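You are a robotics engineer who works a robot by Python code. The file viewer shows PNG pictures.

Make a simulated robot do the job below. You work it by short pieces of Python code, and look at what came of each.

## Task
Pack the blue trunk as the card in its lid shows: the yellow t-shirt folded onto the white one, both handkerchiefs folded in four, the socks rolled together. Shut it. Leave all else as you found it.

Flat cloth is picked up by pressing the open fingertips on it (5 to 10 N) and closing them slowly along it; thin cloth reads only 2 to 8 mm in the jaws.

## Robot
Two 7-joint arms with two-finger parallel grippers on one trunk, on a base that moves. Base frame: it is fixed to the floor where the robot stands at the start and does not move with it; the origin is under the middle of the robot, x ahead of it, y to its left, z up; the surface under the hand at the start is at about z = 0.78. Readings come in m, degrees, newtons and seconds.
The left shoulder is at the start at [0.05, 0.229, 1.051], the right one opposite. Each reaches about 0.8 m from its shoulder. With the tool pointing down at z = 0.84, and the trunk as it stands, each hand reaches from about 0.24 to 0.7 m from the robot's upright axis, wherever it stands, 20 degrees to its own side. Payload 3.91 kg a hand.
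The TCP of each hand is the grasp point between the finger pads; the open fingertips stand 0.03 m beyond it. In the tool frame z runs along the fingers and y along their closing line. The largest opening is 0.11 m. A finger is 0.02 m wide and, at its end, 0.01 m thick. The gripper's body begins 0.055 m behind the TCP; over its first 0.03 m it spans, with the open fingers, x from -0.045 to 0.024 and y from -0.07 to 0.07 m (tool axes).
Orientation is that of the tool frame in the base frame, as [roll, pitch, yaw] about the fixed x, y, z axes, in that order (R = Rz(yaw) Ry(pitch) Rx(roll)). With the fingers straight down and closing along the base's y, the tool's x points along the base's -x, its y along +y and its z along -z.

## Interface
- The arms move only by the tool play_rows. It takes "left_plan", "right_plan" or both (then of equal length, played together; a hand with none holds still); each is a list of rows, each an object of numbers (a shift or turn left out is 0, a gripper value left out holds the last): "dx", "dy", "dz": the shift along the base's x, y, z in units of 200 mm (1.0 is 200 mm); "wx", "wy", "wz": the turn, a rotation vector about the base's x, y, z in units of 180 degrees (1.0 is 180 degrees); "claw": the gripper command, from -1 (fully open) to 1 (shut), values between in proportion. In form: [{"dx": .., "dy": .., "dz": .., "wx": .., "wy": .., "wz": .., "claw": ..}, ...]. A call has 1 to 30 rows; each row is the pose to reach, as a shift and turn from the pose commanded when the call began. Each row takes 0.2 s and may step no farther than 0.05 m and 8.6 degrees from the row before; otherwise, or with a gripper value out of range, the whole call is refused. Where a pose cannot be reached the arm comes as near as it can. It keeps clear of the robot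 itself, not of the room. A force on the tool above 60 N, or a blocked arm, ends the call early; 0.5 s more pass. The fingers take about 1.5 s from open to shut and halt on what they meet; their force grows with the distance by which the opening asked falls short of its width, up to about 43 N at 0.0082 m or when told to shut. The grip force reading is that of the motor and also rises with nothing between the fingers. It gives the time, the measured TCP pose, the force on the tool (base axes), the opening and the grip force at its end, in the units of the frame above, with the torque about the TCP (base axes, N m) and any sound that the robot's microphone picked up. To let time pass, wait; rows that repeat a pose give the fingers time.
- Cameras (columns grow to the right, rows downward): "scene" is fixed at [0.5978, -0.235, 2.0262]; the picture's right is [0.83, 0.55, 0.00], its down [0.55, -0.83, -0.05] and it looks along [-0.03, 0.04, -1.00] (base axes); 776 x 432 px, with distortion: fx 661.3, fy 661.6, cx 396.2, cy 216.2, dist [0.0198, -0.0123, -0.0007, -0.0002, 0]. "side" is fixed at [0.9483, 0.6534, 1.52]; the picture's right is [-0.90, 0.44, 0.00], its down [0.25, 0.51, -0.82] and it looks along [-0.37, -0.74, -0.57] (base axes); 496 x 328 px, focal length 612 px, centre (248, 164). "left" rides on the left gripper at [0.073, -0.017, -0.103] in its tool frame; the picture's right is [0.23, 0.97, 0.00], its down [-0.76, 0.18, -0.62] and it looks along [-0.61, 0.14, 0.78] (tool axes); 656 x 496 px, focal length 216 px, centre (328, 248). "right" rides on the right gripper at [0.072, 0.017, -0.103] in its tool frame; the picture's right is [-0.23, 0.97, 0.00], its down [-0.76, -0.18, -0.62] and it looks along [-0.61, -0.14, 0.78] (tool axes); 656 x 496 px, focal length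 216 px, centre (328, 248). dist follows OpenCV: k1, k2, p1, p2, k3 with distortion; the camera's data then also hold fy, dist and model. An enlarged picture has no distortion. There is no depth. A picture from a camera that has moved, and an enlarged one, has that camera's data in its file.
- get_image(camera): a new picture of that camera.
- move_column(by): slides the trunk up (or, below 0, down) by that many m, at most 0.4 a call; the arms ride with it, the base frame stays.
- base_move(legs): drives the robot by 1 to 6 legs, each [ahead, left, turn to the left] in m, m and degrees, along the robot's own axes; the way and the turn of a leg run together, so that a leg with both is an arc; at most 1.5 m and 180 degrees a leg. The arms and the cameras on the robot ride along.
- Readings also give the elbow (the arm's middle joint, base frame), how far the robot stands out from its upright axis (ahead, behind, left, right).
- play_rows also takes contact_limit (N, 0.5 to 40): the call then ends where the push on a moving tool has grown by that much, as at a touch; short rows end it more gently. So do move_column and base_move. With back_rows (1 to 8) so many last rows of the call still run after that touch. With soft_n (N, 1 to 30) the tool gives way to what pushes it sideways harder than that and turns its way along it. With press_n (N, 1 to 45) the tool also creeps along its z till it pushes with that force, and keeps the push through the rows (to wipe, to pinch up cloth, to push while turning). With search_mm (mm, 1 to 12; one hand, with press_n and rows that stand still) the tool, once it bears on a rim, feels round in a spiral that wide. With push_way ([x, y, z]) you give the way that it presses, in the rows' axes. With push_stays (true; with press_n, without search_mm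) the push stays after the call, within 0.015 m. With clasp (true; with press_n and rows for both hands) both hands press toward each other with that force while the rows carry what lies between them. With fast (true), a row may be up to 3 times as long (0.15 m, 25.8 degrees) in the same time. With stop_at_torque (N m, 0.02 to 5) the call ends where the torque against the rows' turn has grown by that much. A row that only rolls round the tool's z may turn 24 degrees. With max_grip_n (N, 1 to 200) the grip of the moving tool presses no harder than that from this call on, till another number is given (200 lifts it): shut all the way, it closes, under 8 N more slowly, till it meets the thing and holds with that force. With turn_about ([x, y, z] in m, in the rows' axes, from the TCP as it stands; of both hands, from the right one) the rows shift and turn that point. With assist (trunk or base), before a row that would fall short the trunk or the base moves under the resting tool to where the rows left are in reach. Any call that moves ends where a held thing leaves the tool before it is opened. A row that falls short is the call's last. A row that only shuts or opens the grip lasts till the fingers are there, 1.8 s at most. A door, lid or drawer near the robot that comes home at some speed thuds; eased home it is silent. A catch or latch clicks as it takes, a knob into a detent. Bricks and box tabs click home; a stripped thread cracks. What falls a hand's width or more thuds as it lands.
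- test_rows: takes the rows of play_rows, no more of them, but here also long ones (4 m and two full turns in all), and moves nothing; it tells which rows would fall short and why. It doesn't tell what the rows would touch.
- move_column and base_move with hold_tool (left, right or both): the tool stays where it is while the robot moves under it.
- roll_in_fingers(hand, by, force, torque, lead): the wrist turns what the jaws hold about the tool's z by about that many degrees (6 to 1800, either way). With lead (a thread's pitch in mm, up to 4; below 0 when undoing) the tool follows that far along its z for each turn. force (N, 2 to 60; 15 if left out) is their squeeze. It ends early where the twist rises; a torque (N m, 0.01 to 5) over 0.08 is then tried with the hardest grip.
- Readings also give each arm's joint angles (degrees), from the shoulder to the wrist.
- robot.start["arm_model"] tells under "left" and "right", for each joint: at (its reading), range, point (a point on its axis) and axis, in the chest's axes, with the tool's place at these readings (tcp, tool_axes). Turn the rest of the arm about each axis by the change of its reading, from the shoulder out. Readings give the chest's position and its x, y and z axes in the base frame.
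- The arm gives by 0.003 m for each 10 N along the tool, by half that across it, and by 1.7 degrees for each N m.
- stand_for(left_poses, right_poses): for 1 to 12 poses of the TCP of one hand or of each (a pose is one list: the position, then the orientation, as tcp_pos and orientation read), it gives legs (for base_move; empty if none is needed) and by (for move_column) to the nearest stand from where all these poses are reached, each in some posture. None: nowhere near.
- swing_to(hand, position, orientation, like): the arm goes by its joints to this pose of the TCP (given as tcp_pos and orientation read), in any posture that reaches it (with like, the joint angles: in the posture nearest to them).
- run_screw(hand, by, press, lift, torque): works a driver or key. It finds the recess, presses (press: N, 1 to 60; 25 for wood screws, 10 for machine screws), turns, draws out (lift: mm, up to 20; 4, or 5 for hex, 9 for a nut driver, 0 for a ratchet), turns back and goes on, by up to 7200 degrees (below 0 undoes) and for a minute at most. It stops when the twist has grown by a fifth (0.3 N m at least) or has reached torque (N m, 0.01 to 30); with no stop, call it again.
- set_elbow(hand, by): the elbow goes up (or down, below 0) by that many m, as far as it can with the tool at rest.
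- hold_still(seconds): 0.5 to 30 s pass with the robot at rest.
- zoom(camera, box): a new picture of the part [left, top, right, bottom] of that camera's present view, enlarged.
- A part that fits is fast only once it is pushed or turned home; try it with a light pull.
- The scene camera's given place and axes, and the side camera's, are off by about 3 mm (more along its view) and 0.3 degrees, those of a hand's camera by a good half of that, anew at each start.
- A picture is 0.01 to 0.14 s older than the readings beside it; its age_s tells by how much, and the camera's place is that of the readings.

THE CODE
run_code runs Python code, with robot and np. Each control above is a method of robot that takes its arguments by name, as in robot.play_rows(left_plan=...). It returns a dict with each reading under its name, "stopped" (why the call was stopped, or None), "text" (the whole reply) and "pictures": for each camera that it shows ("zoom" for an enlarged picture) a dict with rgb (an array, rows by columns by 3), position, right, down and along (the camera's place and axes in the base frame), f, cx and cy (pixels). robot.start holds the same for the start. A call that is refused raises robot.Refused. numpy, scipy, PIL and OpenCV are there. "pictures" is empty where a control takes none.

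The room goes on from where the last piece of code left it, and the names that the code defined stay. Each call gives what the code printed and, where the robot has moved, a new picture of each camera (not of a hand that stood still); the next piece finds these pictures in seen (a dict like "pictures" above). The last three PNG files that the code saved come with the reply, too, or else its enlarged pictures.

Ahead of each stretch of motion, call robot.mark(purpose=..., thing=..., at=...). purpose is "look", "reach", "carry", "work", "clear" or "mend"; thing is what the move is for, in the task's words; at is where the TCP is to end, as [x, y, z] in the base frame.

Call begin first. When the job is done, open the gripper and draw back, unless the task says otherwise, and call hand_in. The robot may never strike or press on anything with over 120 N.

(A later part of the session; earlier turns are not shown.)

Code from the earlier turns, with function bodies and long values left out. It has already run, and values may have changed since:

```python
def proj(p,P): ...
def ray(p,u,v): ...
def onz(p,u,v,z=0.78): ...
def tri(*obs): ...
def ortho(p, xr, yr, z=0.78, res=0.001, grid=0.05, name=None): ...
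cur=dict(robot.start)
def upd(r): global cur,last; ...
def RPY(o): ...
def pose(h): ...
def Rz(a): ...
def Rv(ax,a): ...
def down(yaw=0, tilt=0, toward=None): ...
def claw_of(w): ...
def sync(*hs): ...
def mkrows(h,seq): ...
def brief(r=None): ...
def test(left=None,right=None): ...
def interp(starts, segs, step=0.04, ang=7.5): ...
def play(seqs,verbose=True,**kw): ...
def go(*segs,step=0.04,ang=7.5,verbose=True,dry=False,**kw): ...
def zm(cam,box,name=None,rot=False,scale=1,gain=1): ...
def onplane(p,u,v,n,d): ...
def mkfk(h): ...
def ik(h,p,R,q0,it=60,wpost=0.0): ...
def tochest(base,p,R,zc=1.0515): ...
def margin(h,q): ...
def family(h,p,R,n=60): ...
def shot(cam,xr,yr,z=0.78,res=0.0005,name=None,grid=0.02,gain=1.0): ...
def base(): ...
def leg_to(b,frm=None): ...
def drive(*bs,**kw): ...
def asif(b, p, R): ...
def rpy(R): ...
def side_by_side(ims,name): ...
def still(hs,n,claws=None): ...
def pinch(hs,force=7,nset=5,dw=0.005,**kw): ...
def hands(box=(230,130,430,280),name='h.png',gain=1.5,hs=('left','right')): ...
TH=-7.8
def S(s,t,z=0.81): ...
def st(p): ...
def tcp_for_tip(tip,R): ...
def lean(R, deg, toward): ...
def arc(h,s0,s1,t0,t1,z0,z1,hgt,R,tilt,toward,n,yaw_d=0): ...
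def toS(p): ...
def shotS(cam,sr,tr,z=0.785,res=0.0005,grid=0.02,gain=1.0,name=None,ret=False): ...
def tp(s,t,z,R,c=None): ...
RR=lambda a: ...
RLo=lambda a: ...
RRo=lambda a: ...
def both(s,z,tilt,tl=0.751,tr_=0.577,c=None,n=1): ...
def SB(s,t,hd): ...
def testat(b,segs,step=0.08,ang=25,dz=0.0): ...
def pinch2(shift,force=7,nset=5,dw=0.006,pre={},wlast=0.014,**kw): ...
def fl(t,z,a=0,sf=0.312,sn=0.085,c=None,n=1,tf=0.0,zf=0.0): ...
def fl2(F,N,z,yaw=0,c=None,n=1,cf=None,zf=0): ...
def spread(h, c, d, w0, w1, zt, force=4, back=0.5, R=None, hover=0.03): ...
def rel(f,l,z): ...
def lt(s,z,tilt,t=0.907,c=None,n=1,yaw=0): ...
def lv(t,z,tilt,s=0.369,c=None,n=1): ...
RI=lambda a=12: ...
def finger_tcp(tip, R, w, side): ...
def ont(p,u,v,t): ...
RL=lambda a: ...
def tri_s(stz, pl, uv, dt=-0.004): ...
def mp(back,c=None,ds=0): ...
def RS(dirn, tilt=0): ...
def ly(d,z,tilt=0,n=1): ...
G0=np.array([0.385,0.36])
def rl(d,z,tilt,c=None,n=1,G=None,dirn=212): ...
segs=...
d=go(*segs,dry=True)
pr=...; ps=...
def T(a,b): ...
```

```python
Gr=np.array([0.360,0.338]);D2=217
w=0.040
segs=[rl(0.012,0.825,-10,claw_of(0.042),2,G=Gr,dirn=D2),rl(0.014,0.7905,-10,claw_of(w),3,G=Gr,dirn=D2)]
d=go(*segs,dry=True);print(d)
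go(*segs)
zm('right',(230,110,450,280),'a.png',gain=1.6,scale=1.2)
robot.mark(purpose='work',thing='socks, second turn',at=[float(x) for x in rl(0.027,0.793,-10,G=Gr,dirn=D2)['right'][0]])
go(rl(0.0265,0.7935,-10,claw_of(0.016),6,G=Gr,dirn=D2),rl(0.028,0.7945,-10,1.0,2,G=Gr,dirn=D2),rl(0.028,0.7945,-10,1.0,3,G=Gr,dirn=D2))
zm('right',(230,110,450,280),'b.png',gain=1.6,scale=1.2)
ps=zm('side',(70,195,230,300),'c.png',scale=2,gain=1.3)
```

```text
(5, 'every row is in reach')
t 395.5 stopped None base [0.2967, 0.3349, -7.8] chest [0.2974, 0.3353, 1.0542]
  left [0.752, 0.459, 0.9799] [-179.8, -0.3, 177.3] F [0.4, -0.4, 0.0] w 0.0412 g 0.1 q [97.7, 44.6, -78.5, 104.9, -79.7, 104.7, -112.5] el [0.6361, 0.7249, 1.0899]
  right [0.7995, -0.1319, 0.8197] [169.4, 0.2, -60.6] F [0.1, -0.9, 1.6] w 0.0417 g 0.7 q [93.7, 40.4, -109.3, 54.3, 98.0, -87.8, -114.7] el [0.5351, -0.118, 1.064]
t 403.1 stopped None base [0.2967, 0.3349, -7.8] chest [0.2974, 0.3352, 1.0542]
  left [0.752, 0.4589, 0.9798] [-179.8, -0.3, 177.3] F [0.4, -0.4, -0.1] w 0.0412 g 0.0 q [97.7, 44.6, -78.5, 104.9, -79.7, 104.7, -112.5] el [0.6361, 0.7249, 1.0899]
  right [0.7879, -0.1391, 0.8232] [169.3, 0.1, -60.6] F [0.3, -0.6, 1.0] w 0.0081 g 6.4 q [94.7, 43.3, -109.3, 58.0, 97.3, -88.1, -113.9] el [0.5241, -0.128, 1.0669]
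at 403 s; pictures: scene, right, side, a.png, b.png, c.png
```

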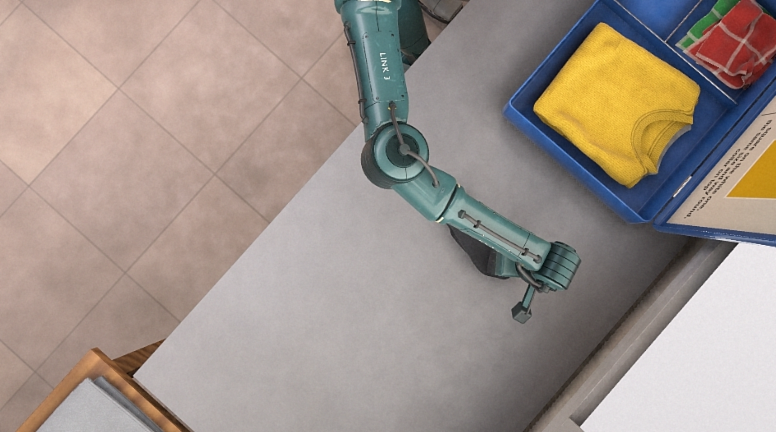

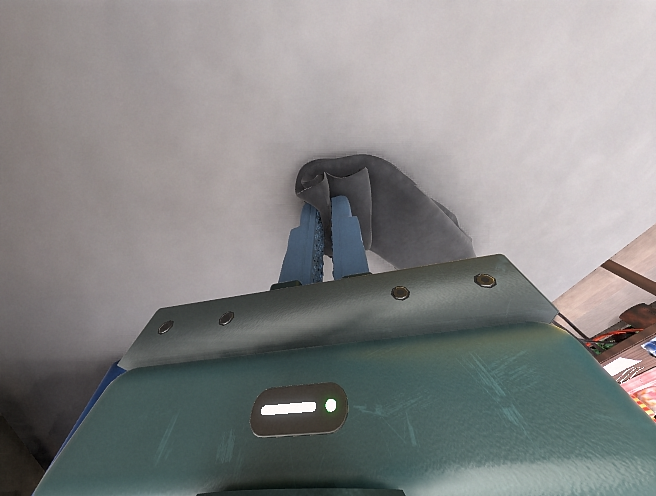

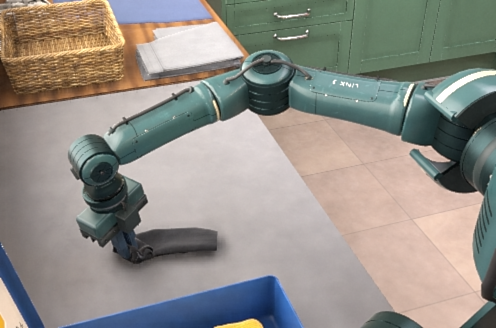

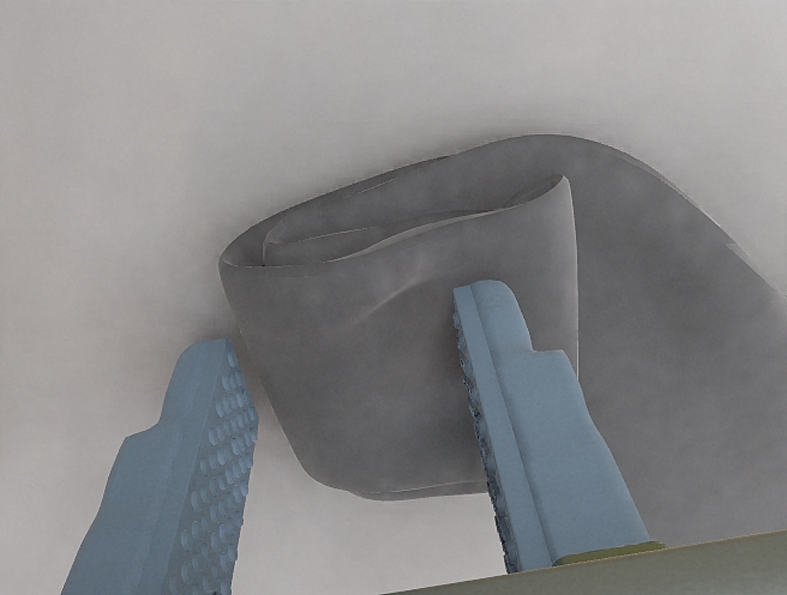

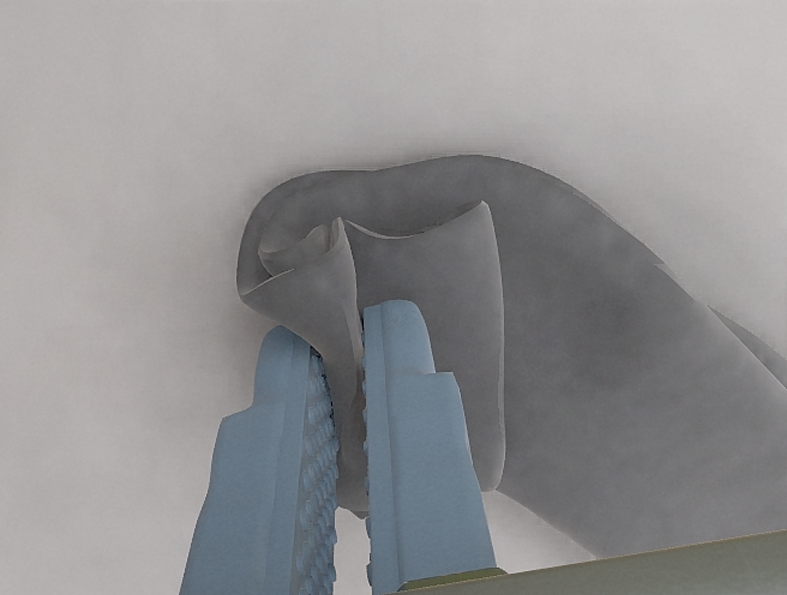

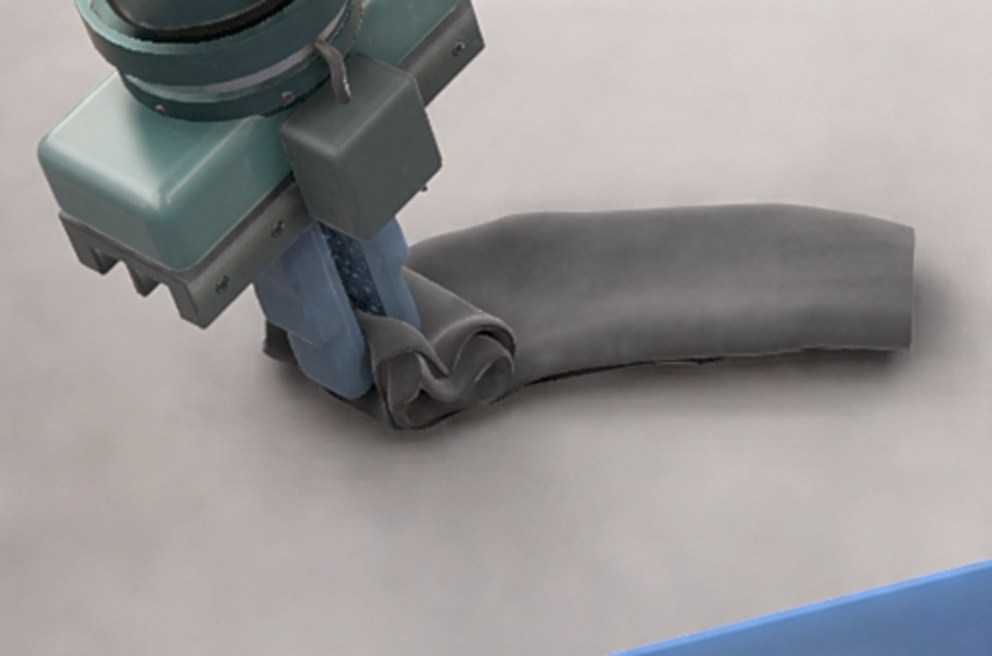

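```python
def rp(s,t,z,dirn,tilt,c=None,n=1): return {'right':tp(s,t,z,RS(dirn,tilt),c),'n':n}
segs=[rp(0.333,0.319,0.812,212,2,1.0,2),rp(0.320,0.315,0.826,200,16,n=2),rp(0.303,0.313,0.828,187,30,n=2),rp(0.288,0.314,0.820,175,42,n=2),rp(0.277,0.317,0.808,166,50,n=2)]
d=go(*segs,dry=True);print(d)
if 'every row' in d[1]:
    go(*segs)
    zm('right',(220,110,480,290),'b.png',gain=1.6,scale=1.3)
    ps=zm('side',(90,195,250,300),'c.png',scale=2,gain=1.3)
    shotS('scene',(0.14,0.40),(0.22,0.44),z=0.79,res=0.0003,grid=0.02,gain=1.8,name='a.png')
```

```text
(13, 'every row is in reach')
t 406.1 stopped None base [0.2967, 0.3349, -7.8] chest [0.2975, 0.3351, 1.0525]
  left [0.752, 0.4588, 0.9799] [-179.8, -0.3, 177.3] F [0.3, 0.0, -0.2] w 0.0412 g 0.0 q [97.9, 44.6, -78.4, 104.8, -79.5, 104.9, -112.5] el [0.6369, 0.724, 1.089]
  right [0.7004, -0.1283, 0.8266] [-130.6, 0.0, -111.6] F [-0.3, -1.2, 0.0] w 0.0078 g 5.4 q [88.9, 85.7, -110.2, 123.6, 26.2, -51.1, -10.4] el [0.314, -0.2088, 1.0452]
at 406 s; pictures: scene, right, side, b.png, c.png, a.png
```

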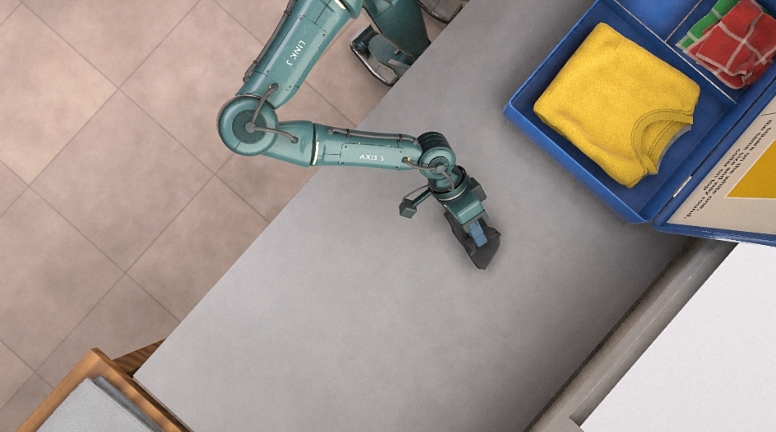

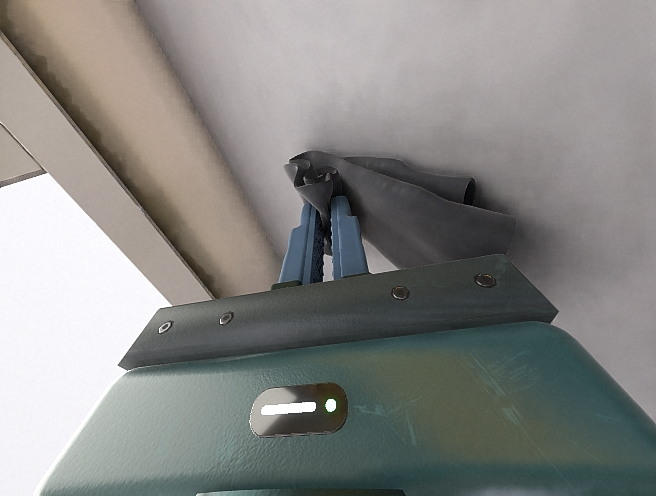

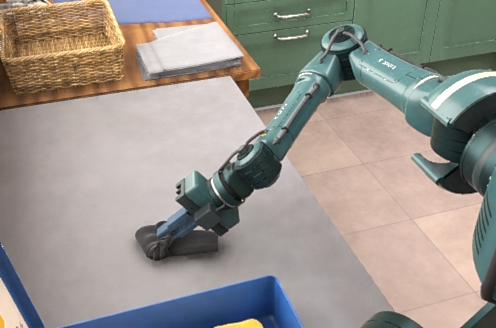

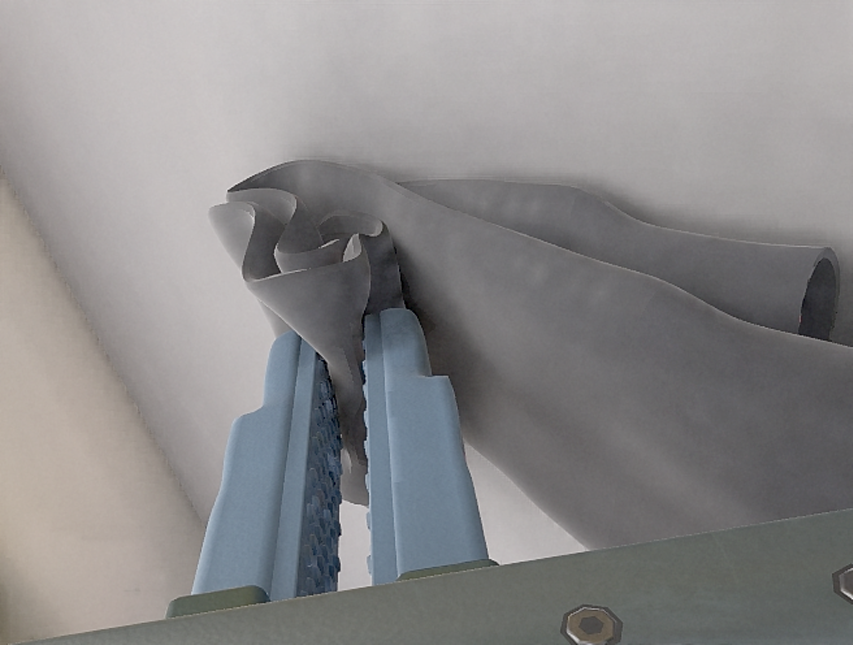

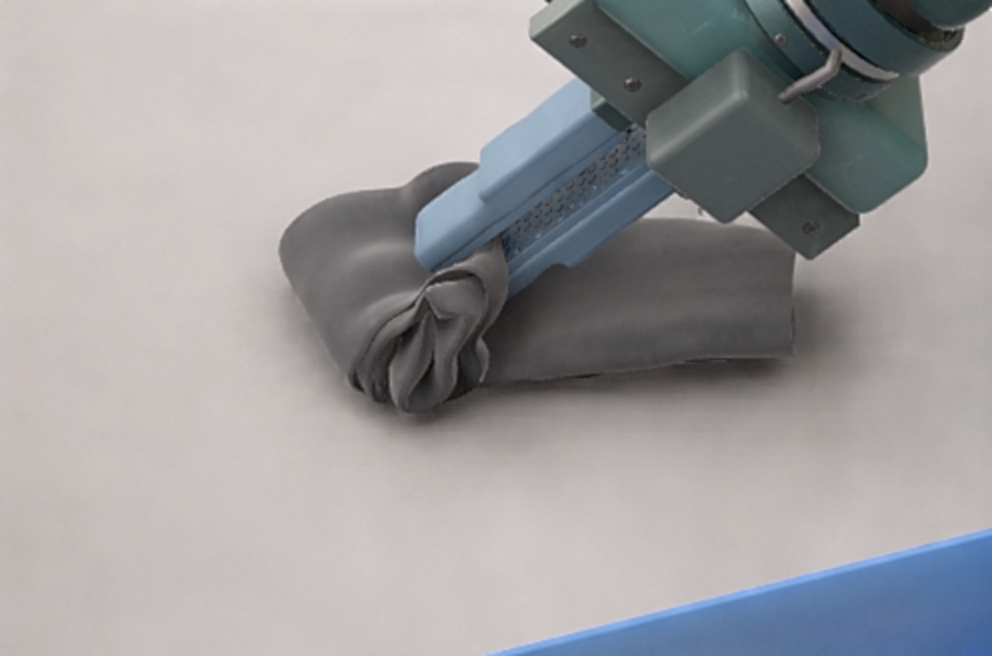

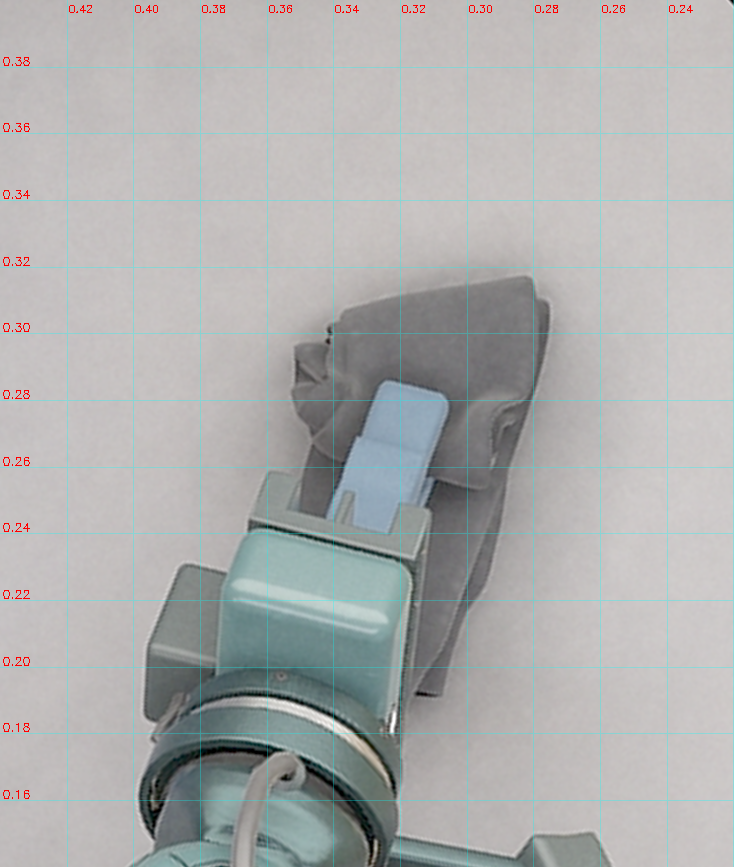

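```python
e=np.array([np.cos(np.radians(166)),np.sin(np.radians(166))]);q=np.array([0.277,0.317])
def rq(d,z,tilt,c=None,n=1,dirn=166): return rp(*(q+d*e),z,dirn,tilt,c,n)
segs=[rq(0.004,0.805,51,1.0,1),rq(0.006,0.805,51,claw_of(0.020),4),rq(0.034,0.826,50,n=3),rq(0.03,0.858,35,claw_of(0.045),2),rq(0.0,0.858,0,claw_of(0.06),dirn=174)]
d=go(*segs,dry=True);print(d)
if 'every row' in d[1]:
    robot.mark(purpose='reach',thing='socks, back of the roll',at=[float(x) for x in segs[-1]['right'][0]])
    go(*segs)
    ps=zm('side',(100,195,240,288),'a.png',scale=2,gain=1.3)
    pr=zm('right',(230,90,490,280),'b.png',gain=1.6,scale=1.3)
    shotS('right',(0.14,0.36),(0.24,0.42),z=0.795,res=0.0003,grid=0.01,gain=1.7,name='c.png')
```

```text
(15, 'every row is in reach')
t 409.7 stopped None base [0.2967, 0.3349, -7.8] chest [0.2974, 0.3353, 1.054]
  left [0.752, 0.4587, 0.9798] [-179.8, -0.3, 177.3] F [0.2, -0.1, 0.1] w 0.0412 g 0.1 q [97.8, 44.6, -78.5, 104.9, -79.7, 104.7, -112.5] el [0.6369, 0.725, 1.09]
  right [0.7222, -0.1374, 0.8866] [179.0, 0.2, -103.5] F [0.1, -1.1, -0.3] w 0.0599 g 0.1 q [101.9, 63.8, -102.4, 85.4, 95.9, -89.5, -63.5] el [0.4282, -0.1872, 1.081]
at 410 s; pictures: scene, right, side, a.png, b.png, c.png
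```

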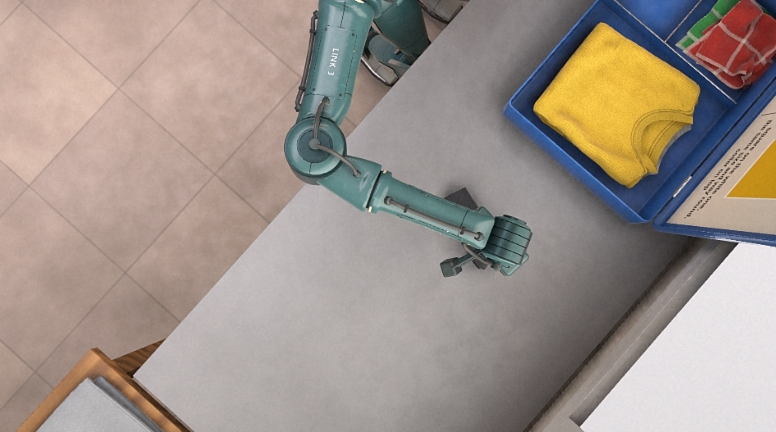

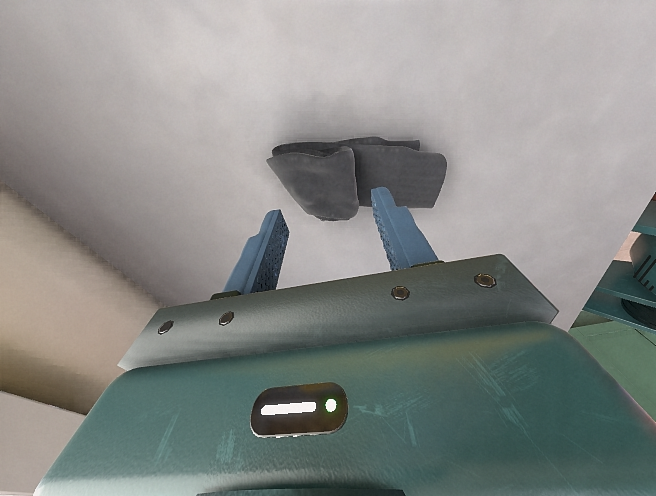

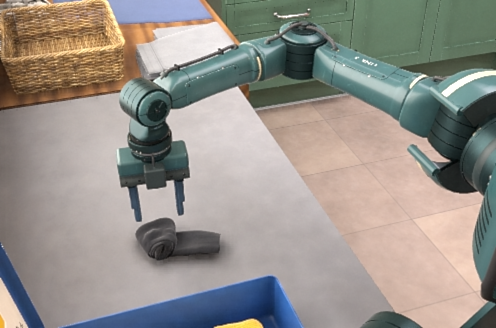

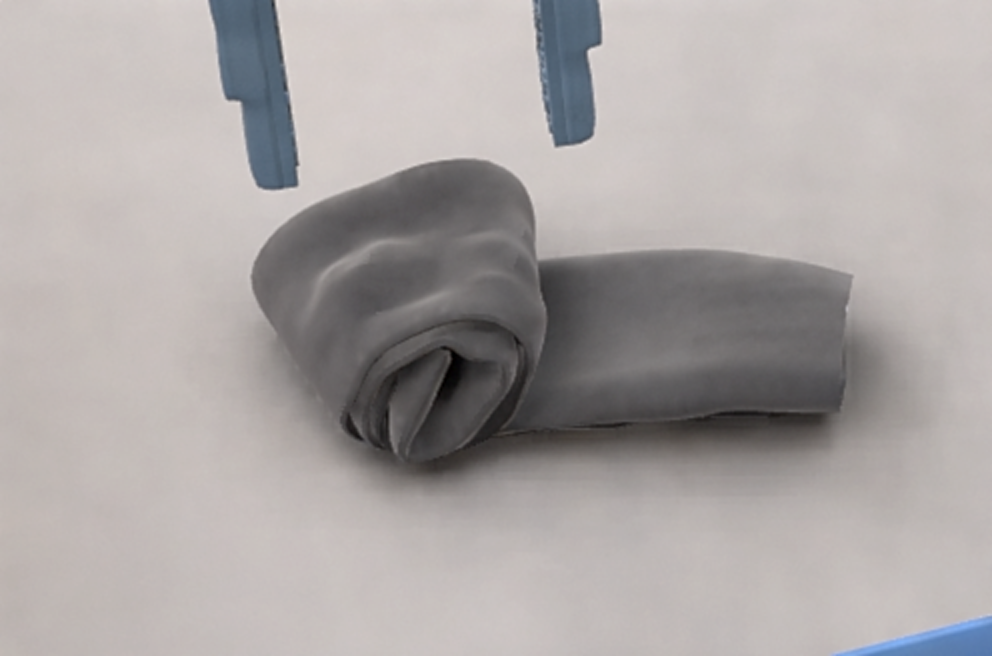

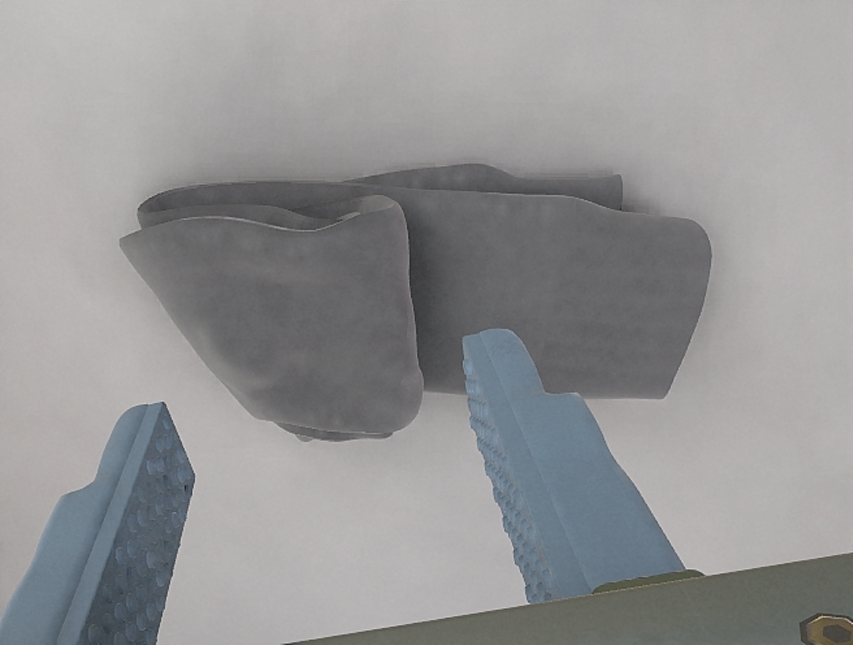

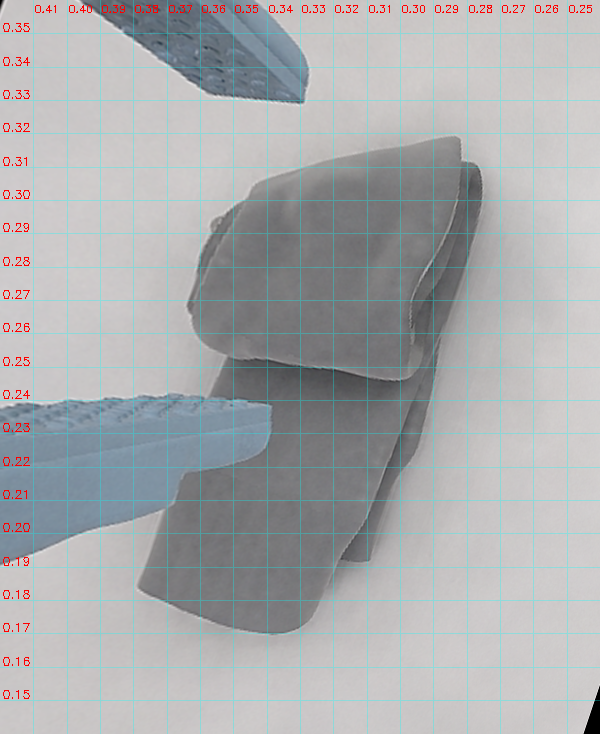

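```python
segs=[rp(0.298,0.315,0.835,180,-18,claw_of(0.052),2),rp(0.2955,0.315,0.7945,180,-18,claw_of(0.049),4)]
seg2=[rp(0.281,0.315,0.797,180,-18,claw_of(0.020),6),rp(0.278,0.315,0.798,180,-18,1.0,2),rp(0.278,0.315,0.798,180,-18,1.0,3)]
seg3=[rp(0.274,0.316,0.815,178,-3,1.0,2),rp(0.262,0.319,0.830,173,12,n=2),rp(0.247,0.324,0.833,168,27,n=2),rp(0.233,0.329,0.825,164,40,n=2),rp(0.222,0.333,0.812,161,50,n=2)]
d=go(*segs,*seg2,*seg3,dry=True);print(d)
if 'every row' in d[1]:
    go(*segs)
    if abs(cur['right_wrist_force'][2])<12:
        robot.mark(purpose='work',thing='socks, last turn',at=[float(x) for x in seg3[-1]['right'][0]])
        go(*seg2)
    zm('right',(230,110,450,280),'b.png',gain=1.6,scale=1.2)
    ps=zm('side',(100,195,240,288),'c.png',scale=2,gain=1.3)
```

```text
(31, 'every row is in reach')
t 411.4 stopped None base [0.2967, 0.3349, -7.8] chest [0.2975, 0.3354, 1.054]
  left [0.752, 0.4589, 0.9798] [-179.8, -0.3, 177.3] F [0.3, -0.3, 0.1] w 0.0412 g 0.1 q [97.8, 44.6, -78.5, 104.9, -79.6, 104.7, -112.5] el [0.636, 0.725, 1.0901]
  right [0.749, -0.1432, 0.8221] [161.4, 0.0, -97.6] F [0.2, -0.9, 0.1] w 0.049 g 0.2 q [90.9, 46.0, -103.5, 56.0, 100.7, -98.1, -81.2] el [0.513, -0.1379, 1.0529]
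t 413.7 stopped None base [0.2967, 0.3349, -7.8] chest [0.2975, 0.3353, 1.0533]
  left [0.752, 0.4589, 0.9799] [-179.8, -0.3, 177.3] F [0.4, -0.2, -0.1] w 0.0412 g 0.0 q [98.0, 44.6, -78.7, 104.9, -79.5, 104.7, -112.5] el [0.636, 0.725, 1.0901]
  right [0.732, -0.1409, 0.8264] [161.5, -0.2, -97.6] F [0.4, -0.9, 1.0] w 0.0092 g 42.8 q [93.2, 50.0, -105.6, 63.4, 101.5, -97.3, -78.1] el [0.496, -0.1511, 1.0601]
at 414 s; pictures: scene, right, side, b.png, c.png
```

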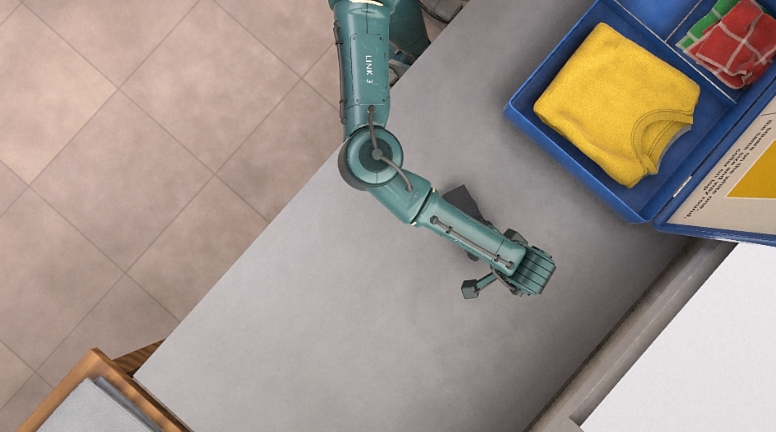

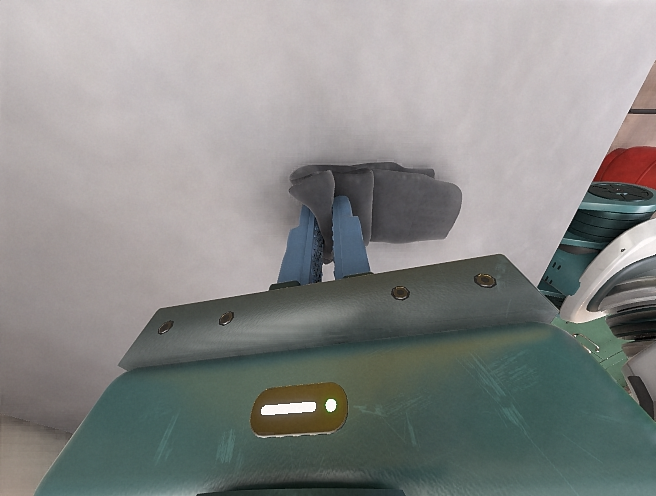

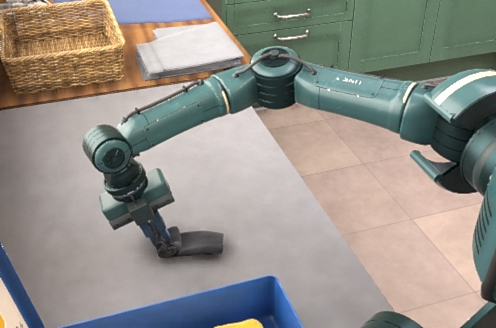

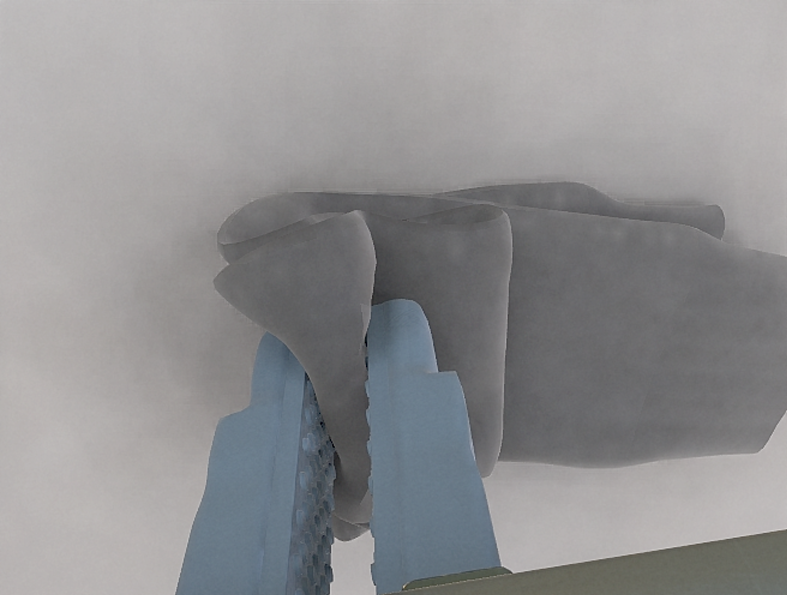

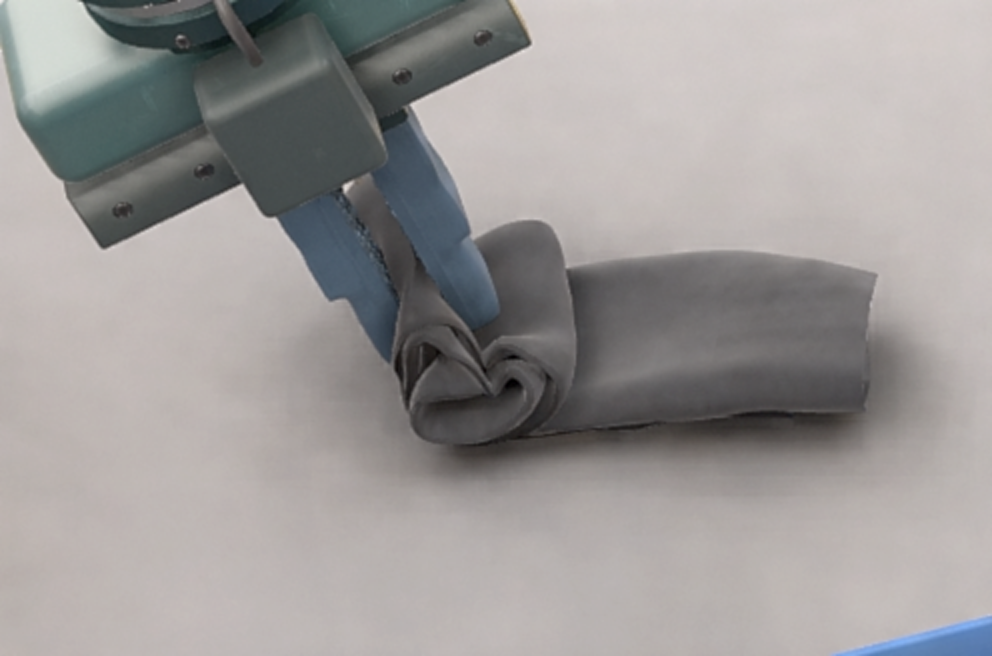

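```python
seg3=[rp(0.273,0.316,0.815,178,-3,1.0,2),rp(0.260,0.319,0.830,173,12,n=2),rp(0.244,0.324,0.833,168,27,n=2),rp(0.228,0.330,0.825,165,40,n=2),rp(0.215,0.334,0.811,162,50,n=2)]
d=go(*seg3,dry=True);print(d)
if 'every row' in d[1]:
    go(*seg3)
    zm('right',(220,110,480,290),'b.png',gain=1.6,scale=1.3)
    ps=zm('side',(130,195,270,288),'c.png',scale=2,gain=1.3)
    shotS('scene',(0.12,0.30),(0.25,0.42),z=0.80,res=0.00025,grid=0.02,gain=1.8,name='a.png')
```

```text
(13, 'every row is in reach')
t 416.7 stopped None base [0.2967, 0.3349, -7.8] chest [0.2976, 0.3352, 1.0533]
  left [0.752, 0.4588, 0.9799] [-179.8, -0.3, 177.3] F [0.4, -0.3, -0.2] w 0.0412 g 0.0 q [98.0, 44.6, -78.7, 104.9, -79.5, 104.7, -112.5] el [0.636, 0.725, 1.0901]
  right [0.6418, -0.1017, 0.8297] [-130.8, 0.2, -115.8] F [-0.2, -1.1, 0.0] w 0.0087 g 43.2 q [85.0, 91.9, -109.6, 136.8, 19.6, -60.6, -2.7] el [0.2801, -0.2069, 1.046]
at 418 s; pictures: scene, right, side, b.png, c.png, a.png
```

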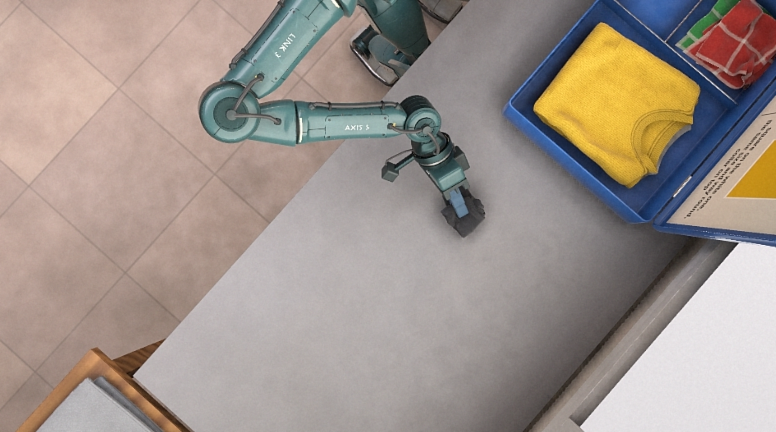

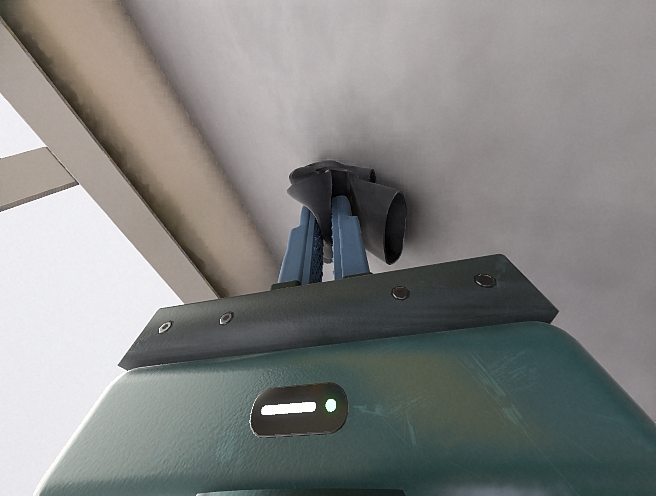

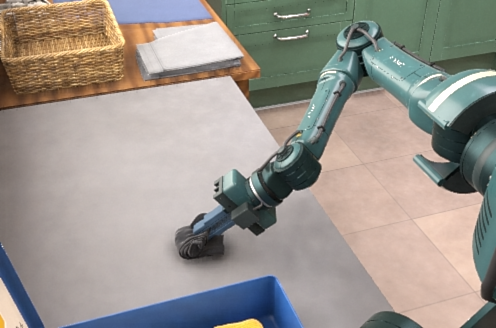

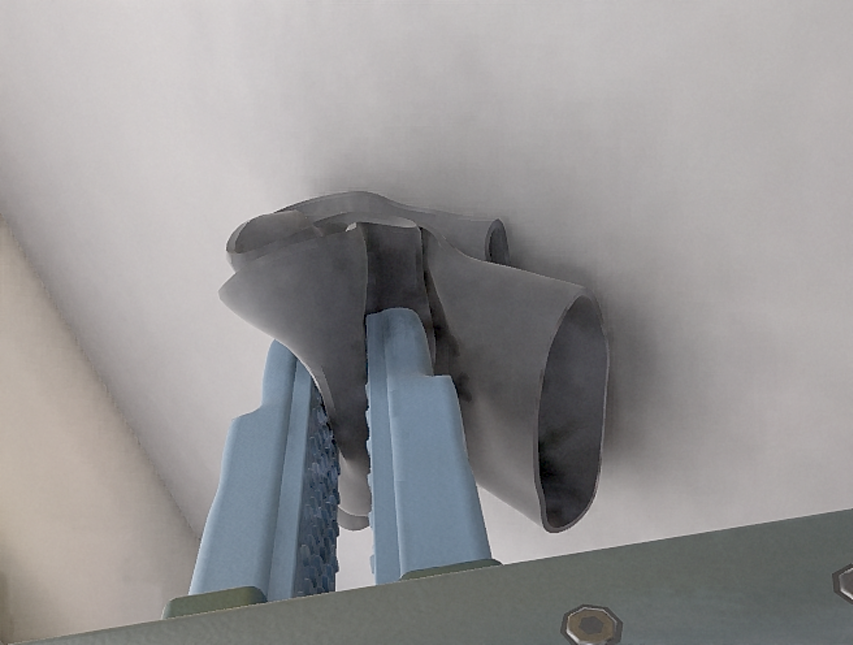

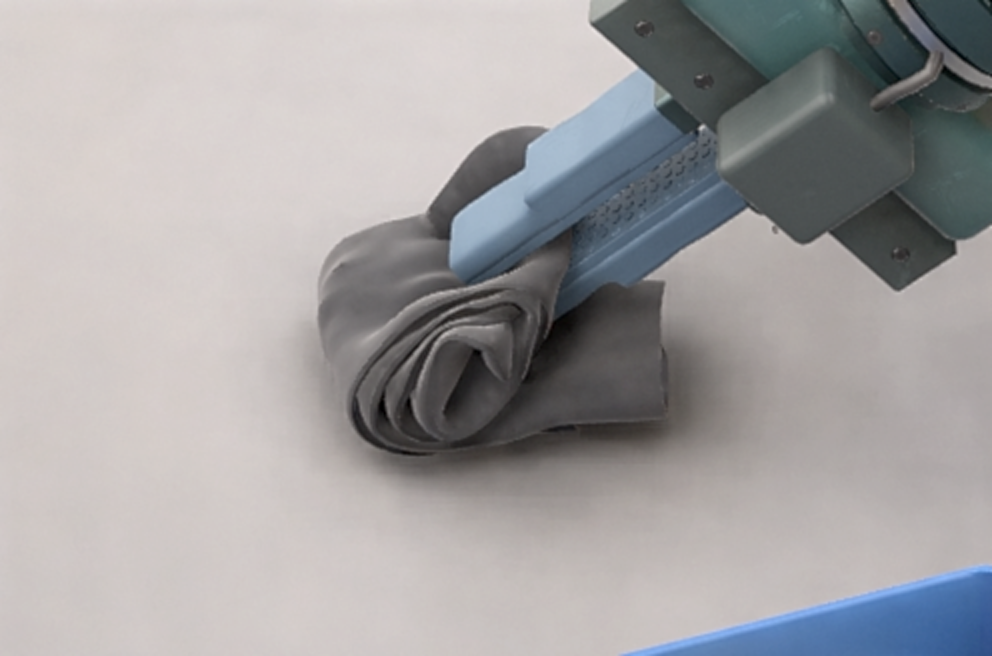

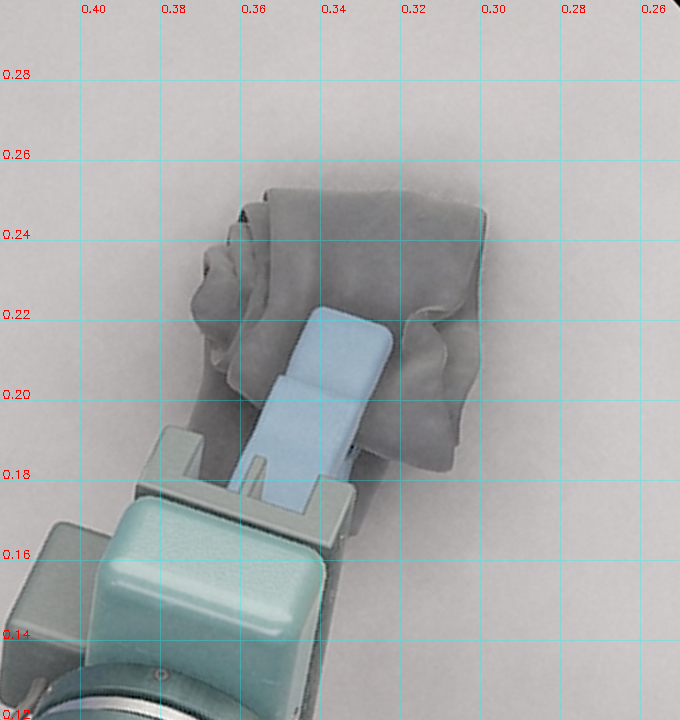

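```python
e=np.array([np.cos(np.radians(162)),np.sin(np.radians(162))]);q=np.array([0.215,0.334])
segs=[rq(0.004,0.808,51,1.0,1,162),rq(0.006,0.808,51,claw_of(0.022),4,162),rq(0.034,0.830,48,n=3,dirn=162),rq(0.028,0.862,33,claw_of(0.055),2,162),rq(0.0,0.862,-8,claw_of(0.08),dirn=166)]
d=go(*segs,dry=True);print(d)
if 'every row' in d[1]:
    robot.mark(purpose='reach',thing='socks roll',at=[float(x) for x in segs[-1]['right'][0]])
    go(*segs)
    ps=zm('side',(130,195,270,288),'a.png',scale=2,gain=1.3)
    pr=zm('right',(230,90,490,280),'b.png',gain=1.6,scale=1.3)
    shotS('right',(0.13,0.29),(0.26,0.42),z=0.80,res=0.00025,grid=0.01,gain=1.7,name='c.png')
```

```text
(16, 'every row is in reach')
t 425.6 stopped None base [0.2967, 0.3349, -7.8] chest [0.2974, 0.3353, 1.0556]
  left [0.752, 0.4589, 0.9798] [-179.8, -0.3, 177.3] F [0.7, 0.0, -0.1] w 0.0412 g 0.2 q [97.2, 44.6, -78.1, 105.0, -80.0, 104.9, -112.4] el [0.6369, 0.7251, 1.089]
  right [0.6665, -0.1131, 0.8909] [171.2, 0.1, -111.7] F [-0.1, -0.6, -0.2] w 0.0798 g 0.1 q [97.3, 69.4, -95.0, 95.2, 98.4, -98.2, -50.1] el [0.4019, -0.1968, 1.07]
at 426 s; pictures: scene, right, side, a.png, b.png, c.png
```

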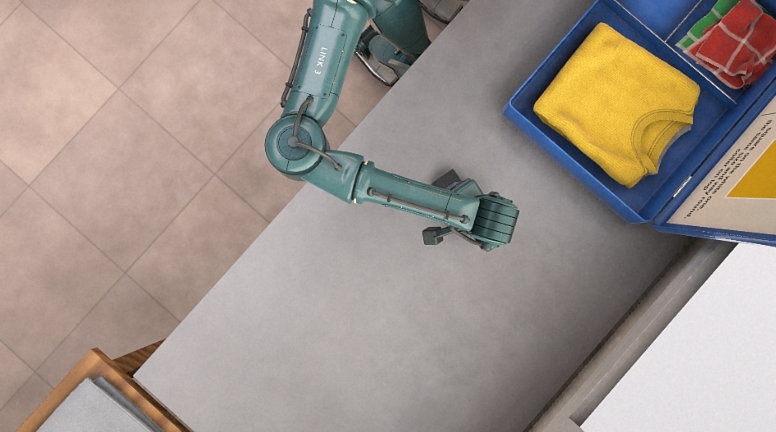

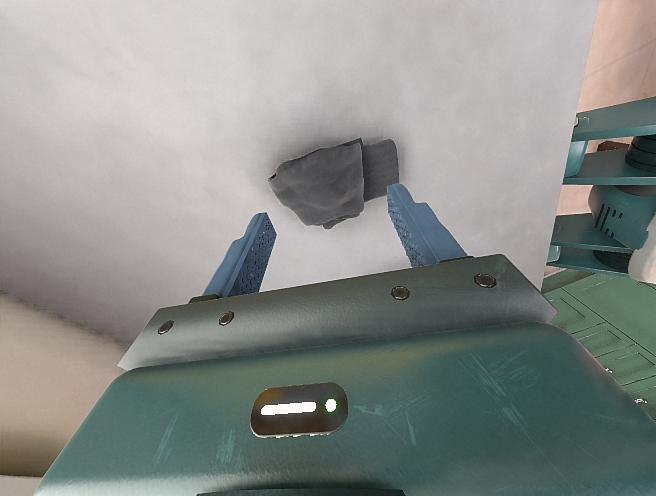

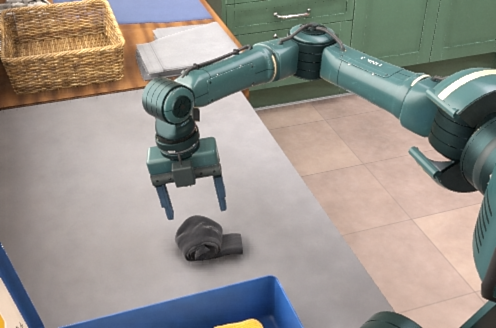

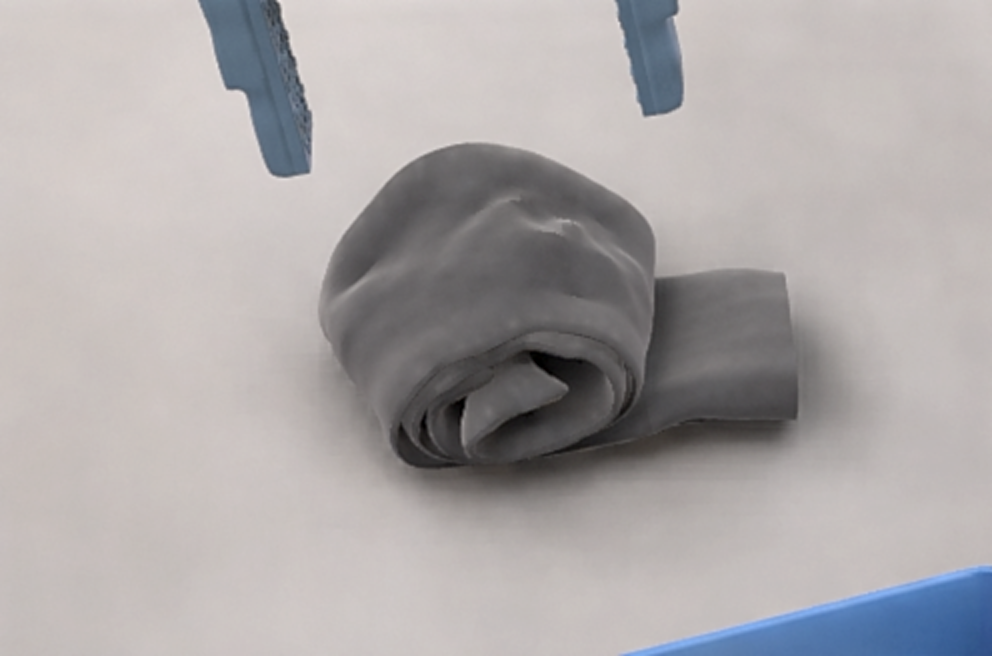

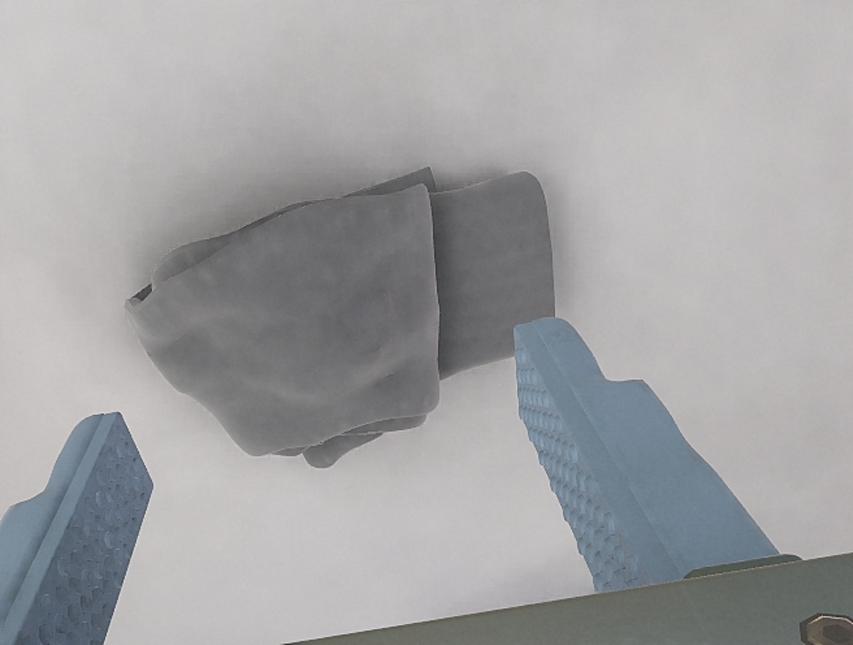

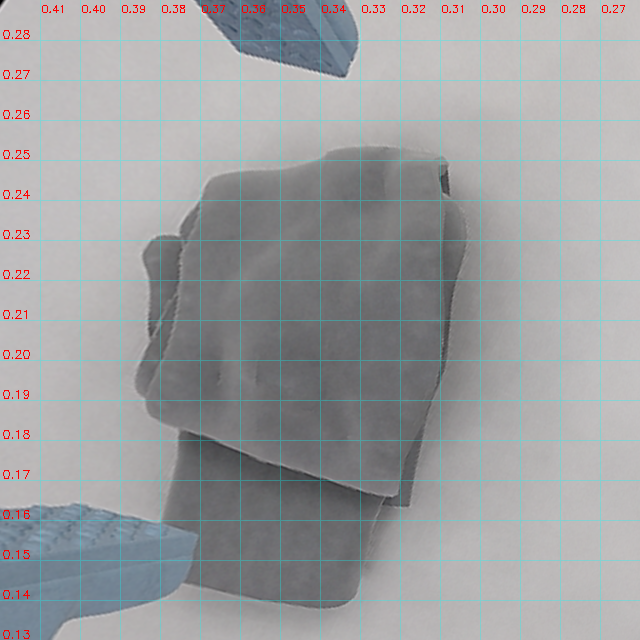

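```python
segs=[rp(0.231,0.338,0.84,168,-18,claw_of(0.061),2),rp(0.230,0.339,0.795,168,-18,claw_of(0.058),4)]
seg2=[rp(0.2125,0.3427,0.798,168,-18,claw_of(0.022),7),rp(0.2085,0.3435,0.799,168,-18,1.0,2),rp(0.2085,0.3435,0.799,168,-18,1.0,3)]
Lpark=(rel(0.28,0.42,0.99),down(base()[2]-15),claw_of(0.04))
seg3=[rp(0.2085,0.3435,0.83,168,-12,1.0,2),dict(rp(0.20,0.36,1.0,190,0),left=tp(0.13,1.08,0.96,down(TH-8))),dict(rp(0.215,0.60,1.01,235,0),left=Lpark),rp(0.217,0.86,0.98,270,0)]
seg4=[rp(0.217,0.875,0.90,270,-5),rp(0.217,0.91,0.85,270,-5),rp(0.217,0.955,0.812,270,0),rp(0.217,0.93,0.835,270,22),rp(0.217,0.892,0.814,270,45),rp(0.217,0.865,0.84,270,45)]
print(go(*segs,*seg2,*seg3,dry=True,step=0.06,ang=12))
print(go(*segs,*seg2,*seg3,*seg4,dry=True,step=0.06,ang=12))
```

```text
(34, 'every row is in reach')
(44, 'right hand would fall short: row 26 (row 26: joint 2 at its end (1 is at the shoulder); short by 0.013 m and 0.0 degrees; another posture of the arm reaches the last pose; with assist the robot looks for a place from which the rows are in reach)')
at 426 s; pictures: scene, side
```

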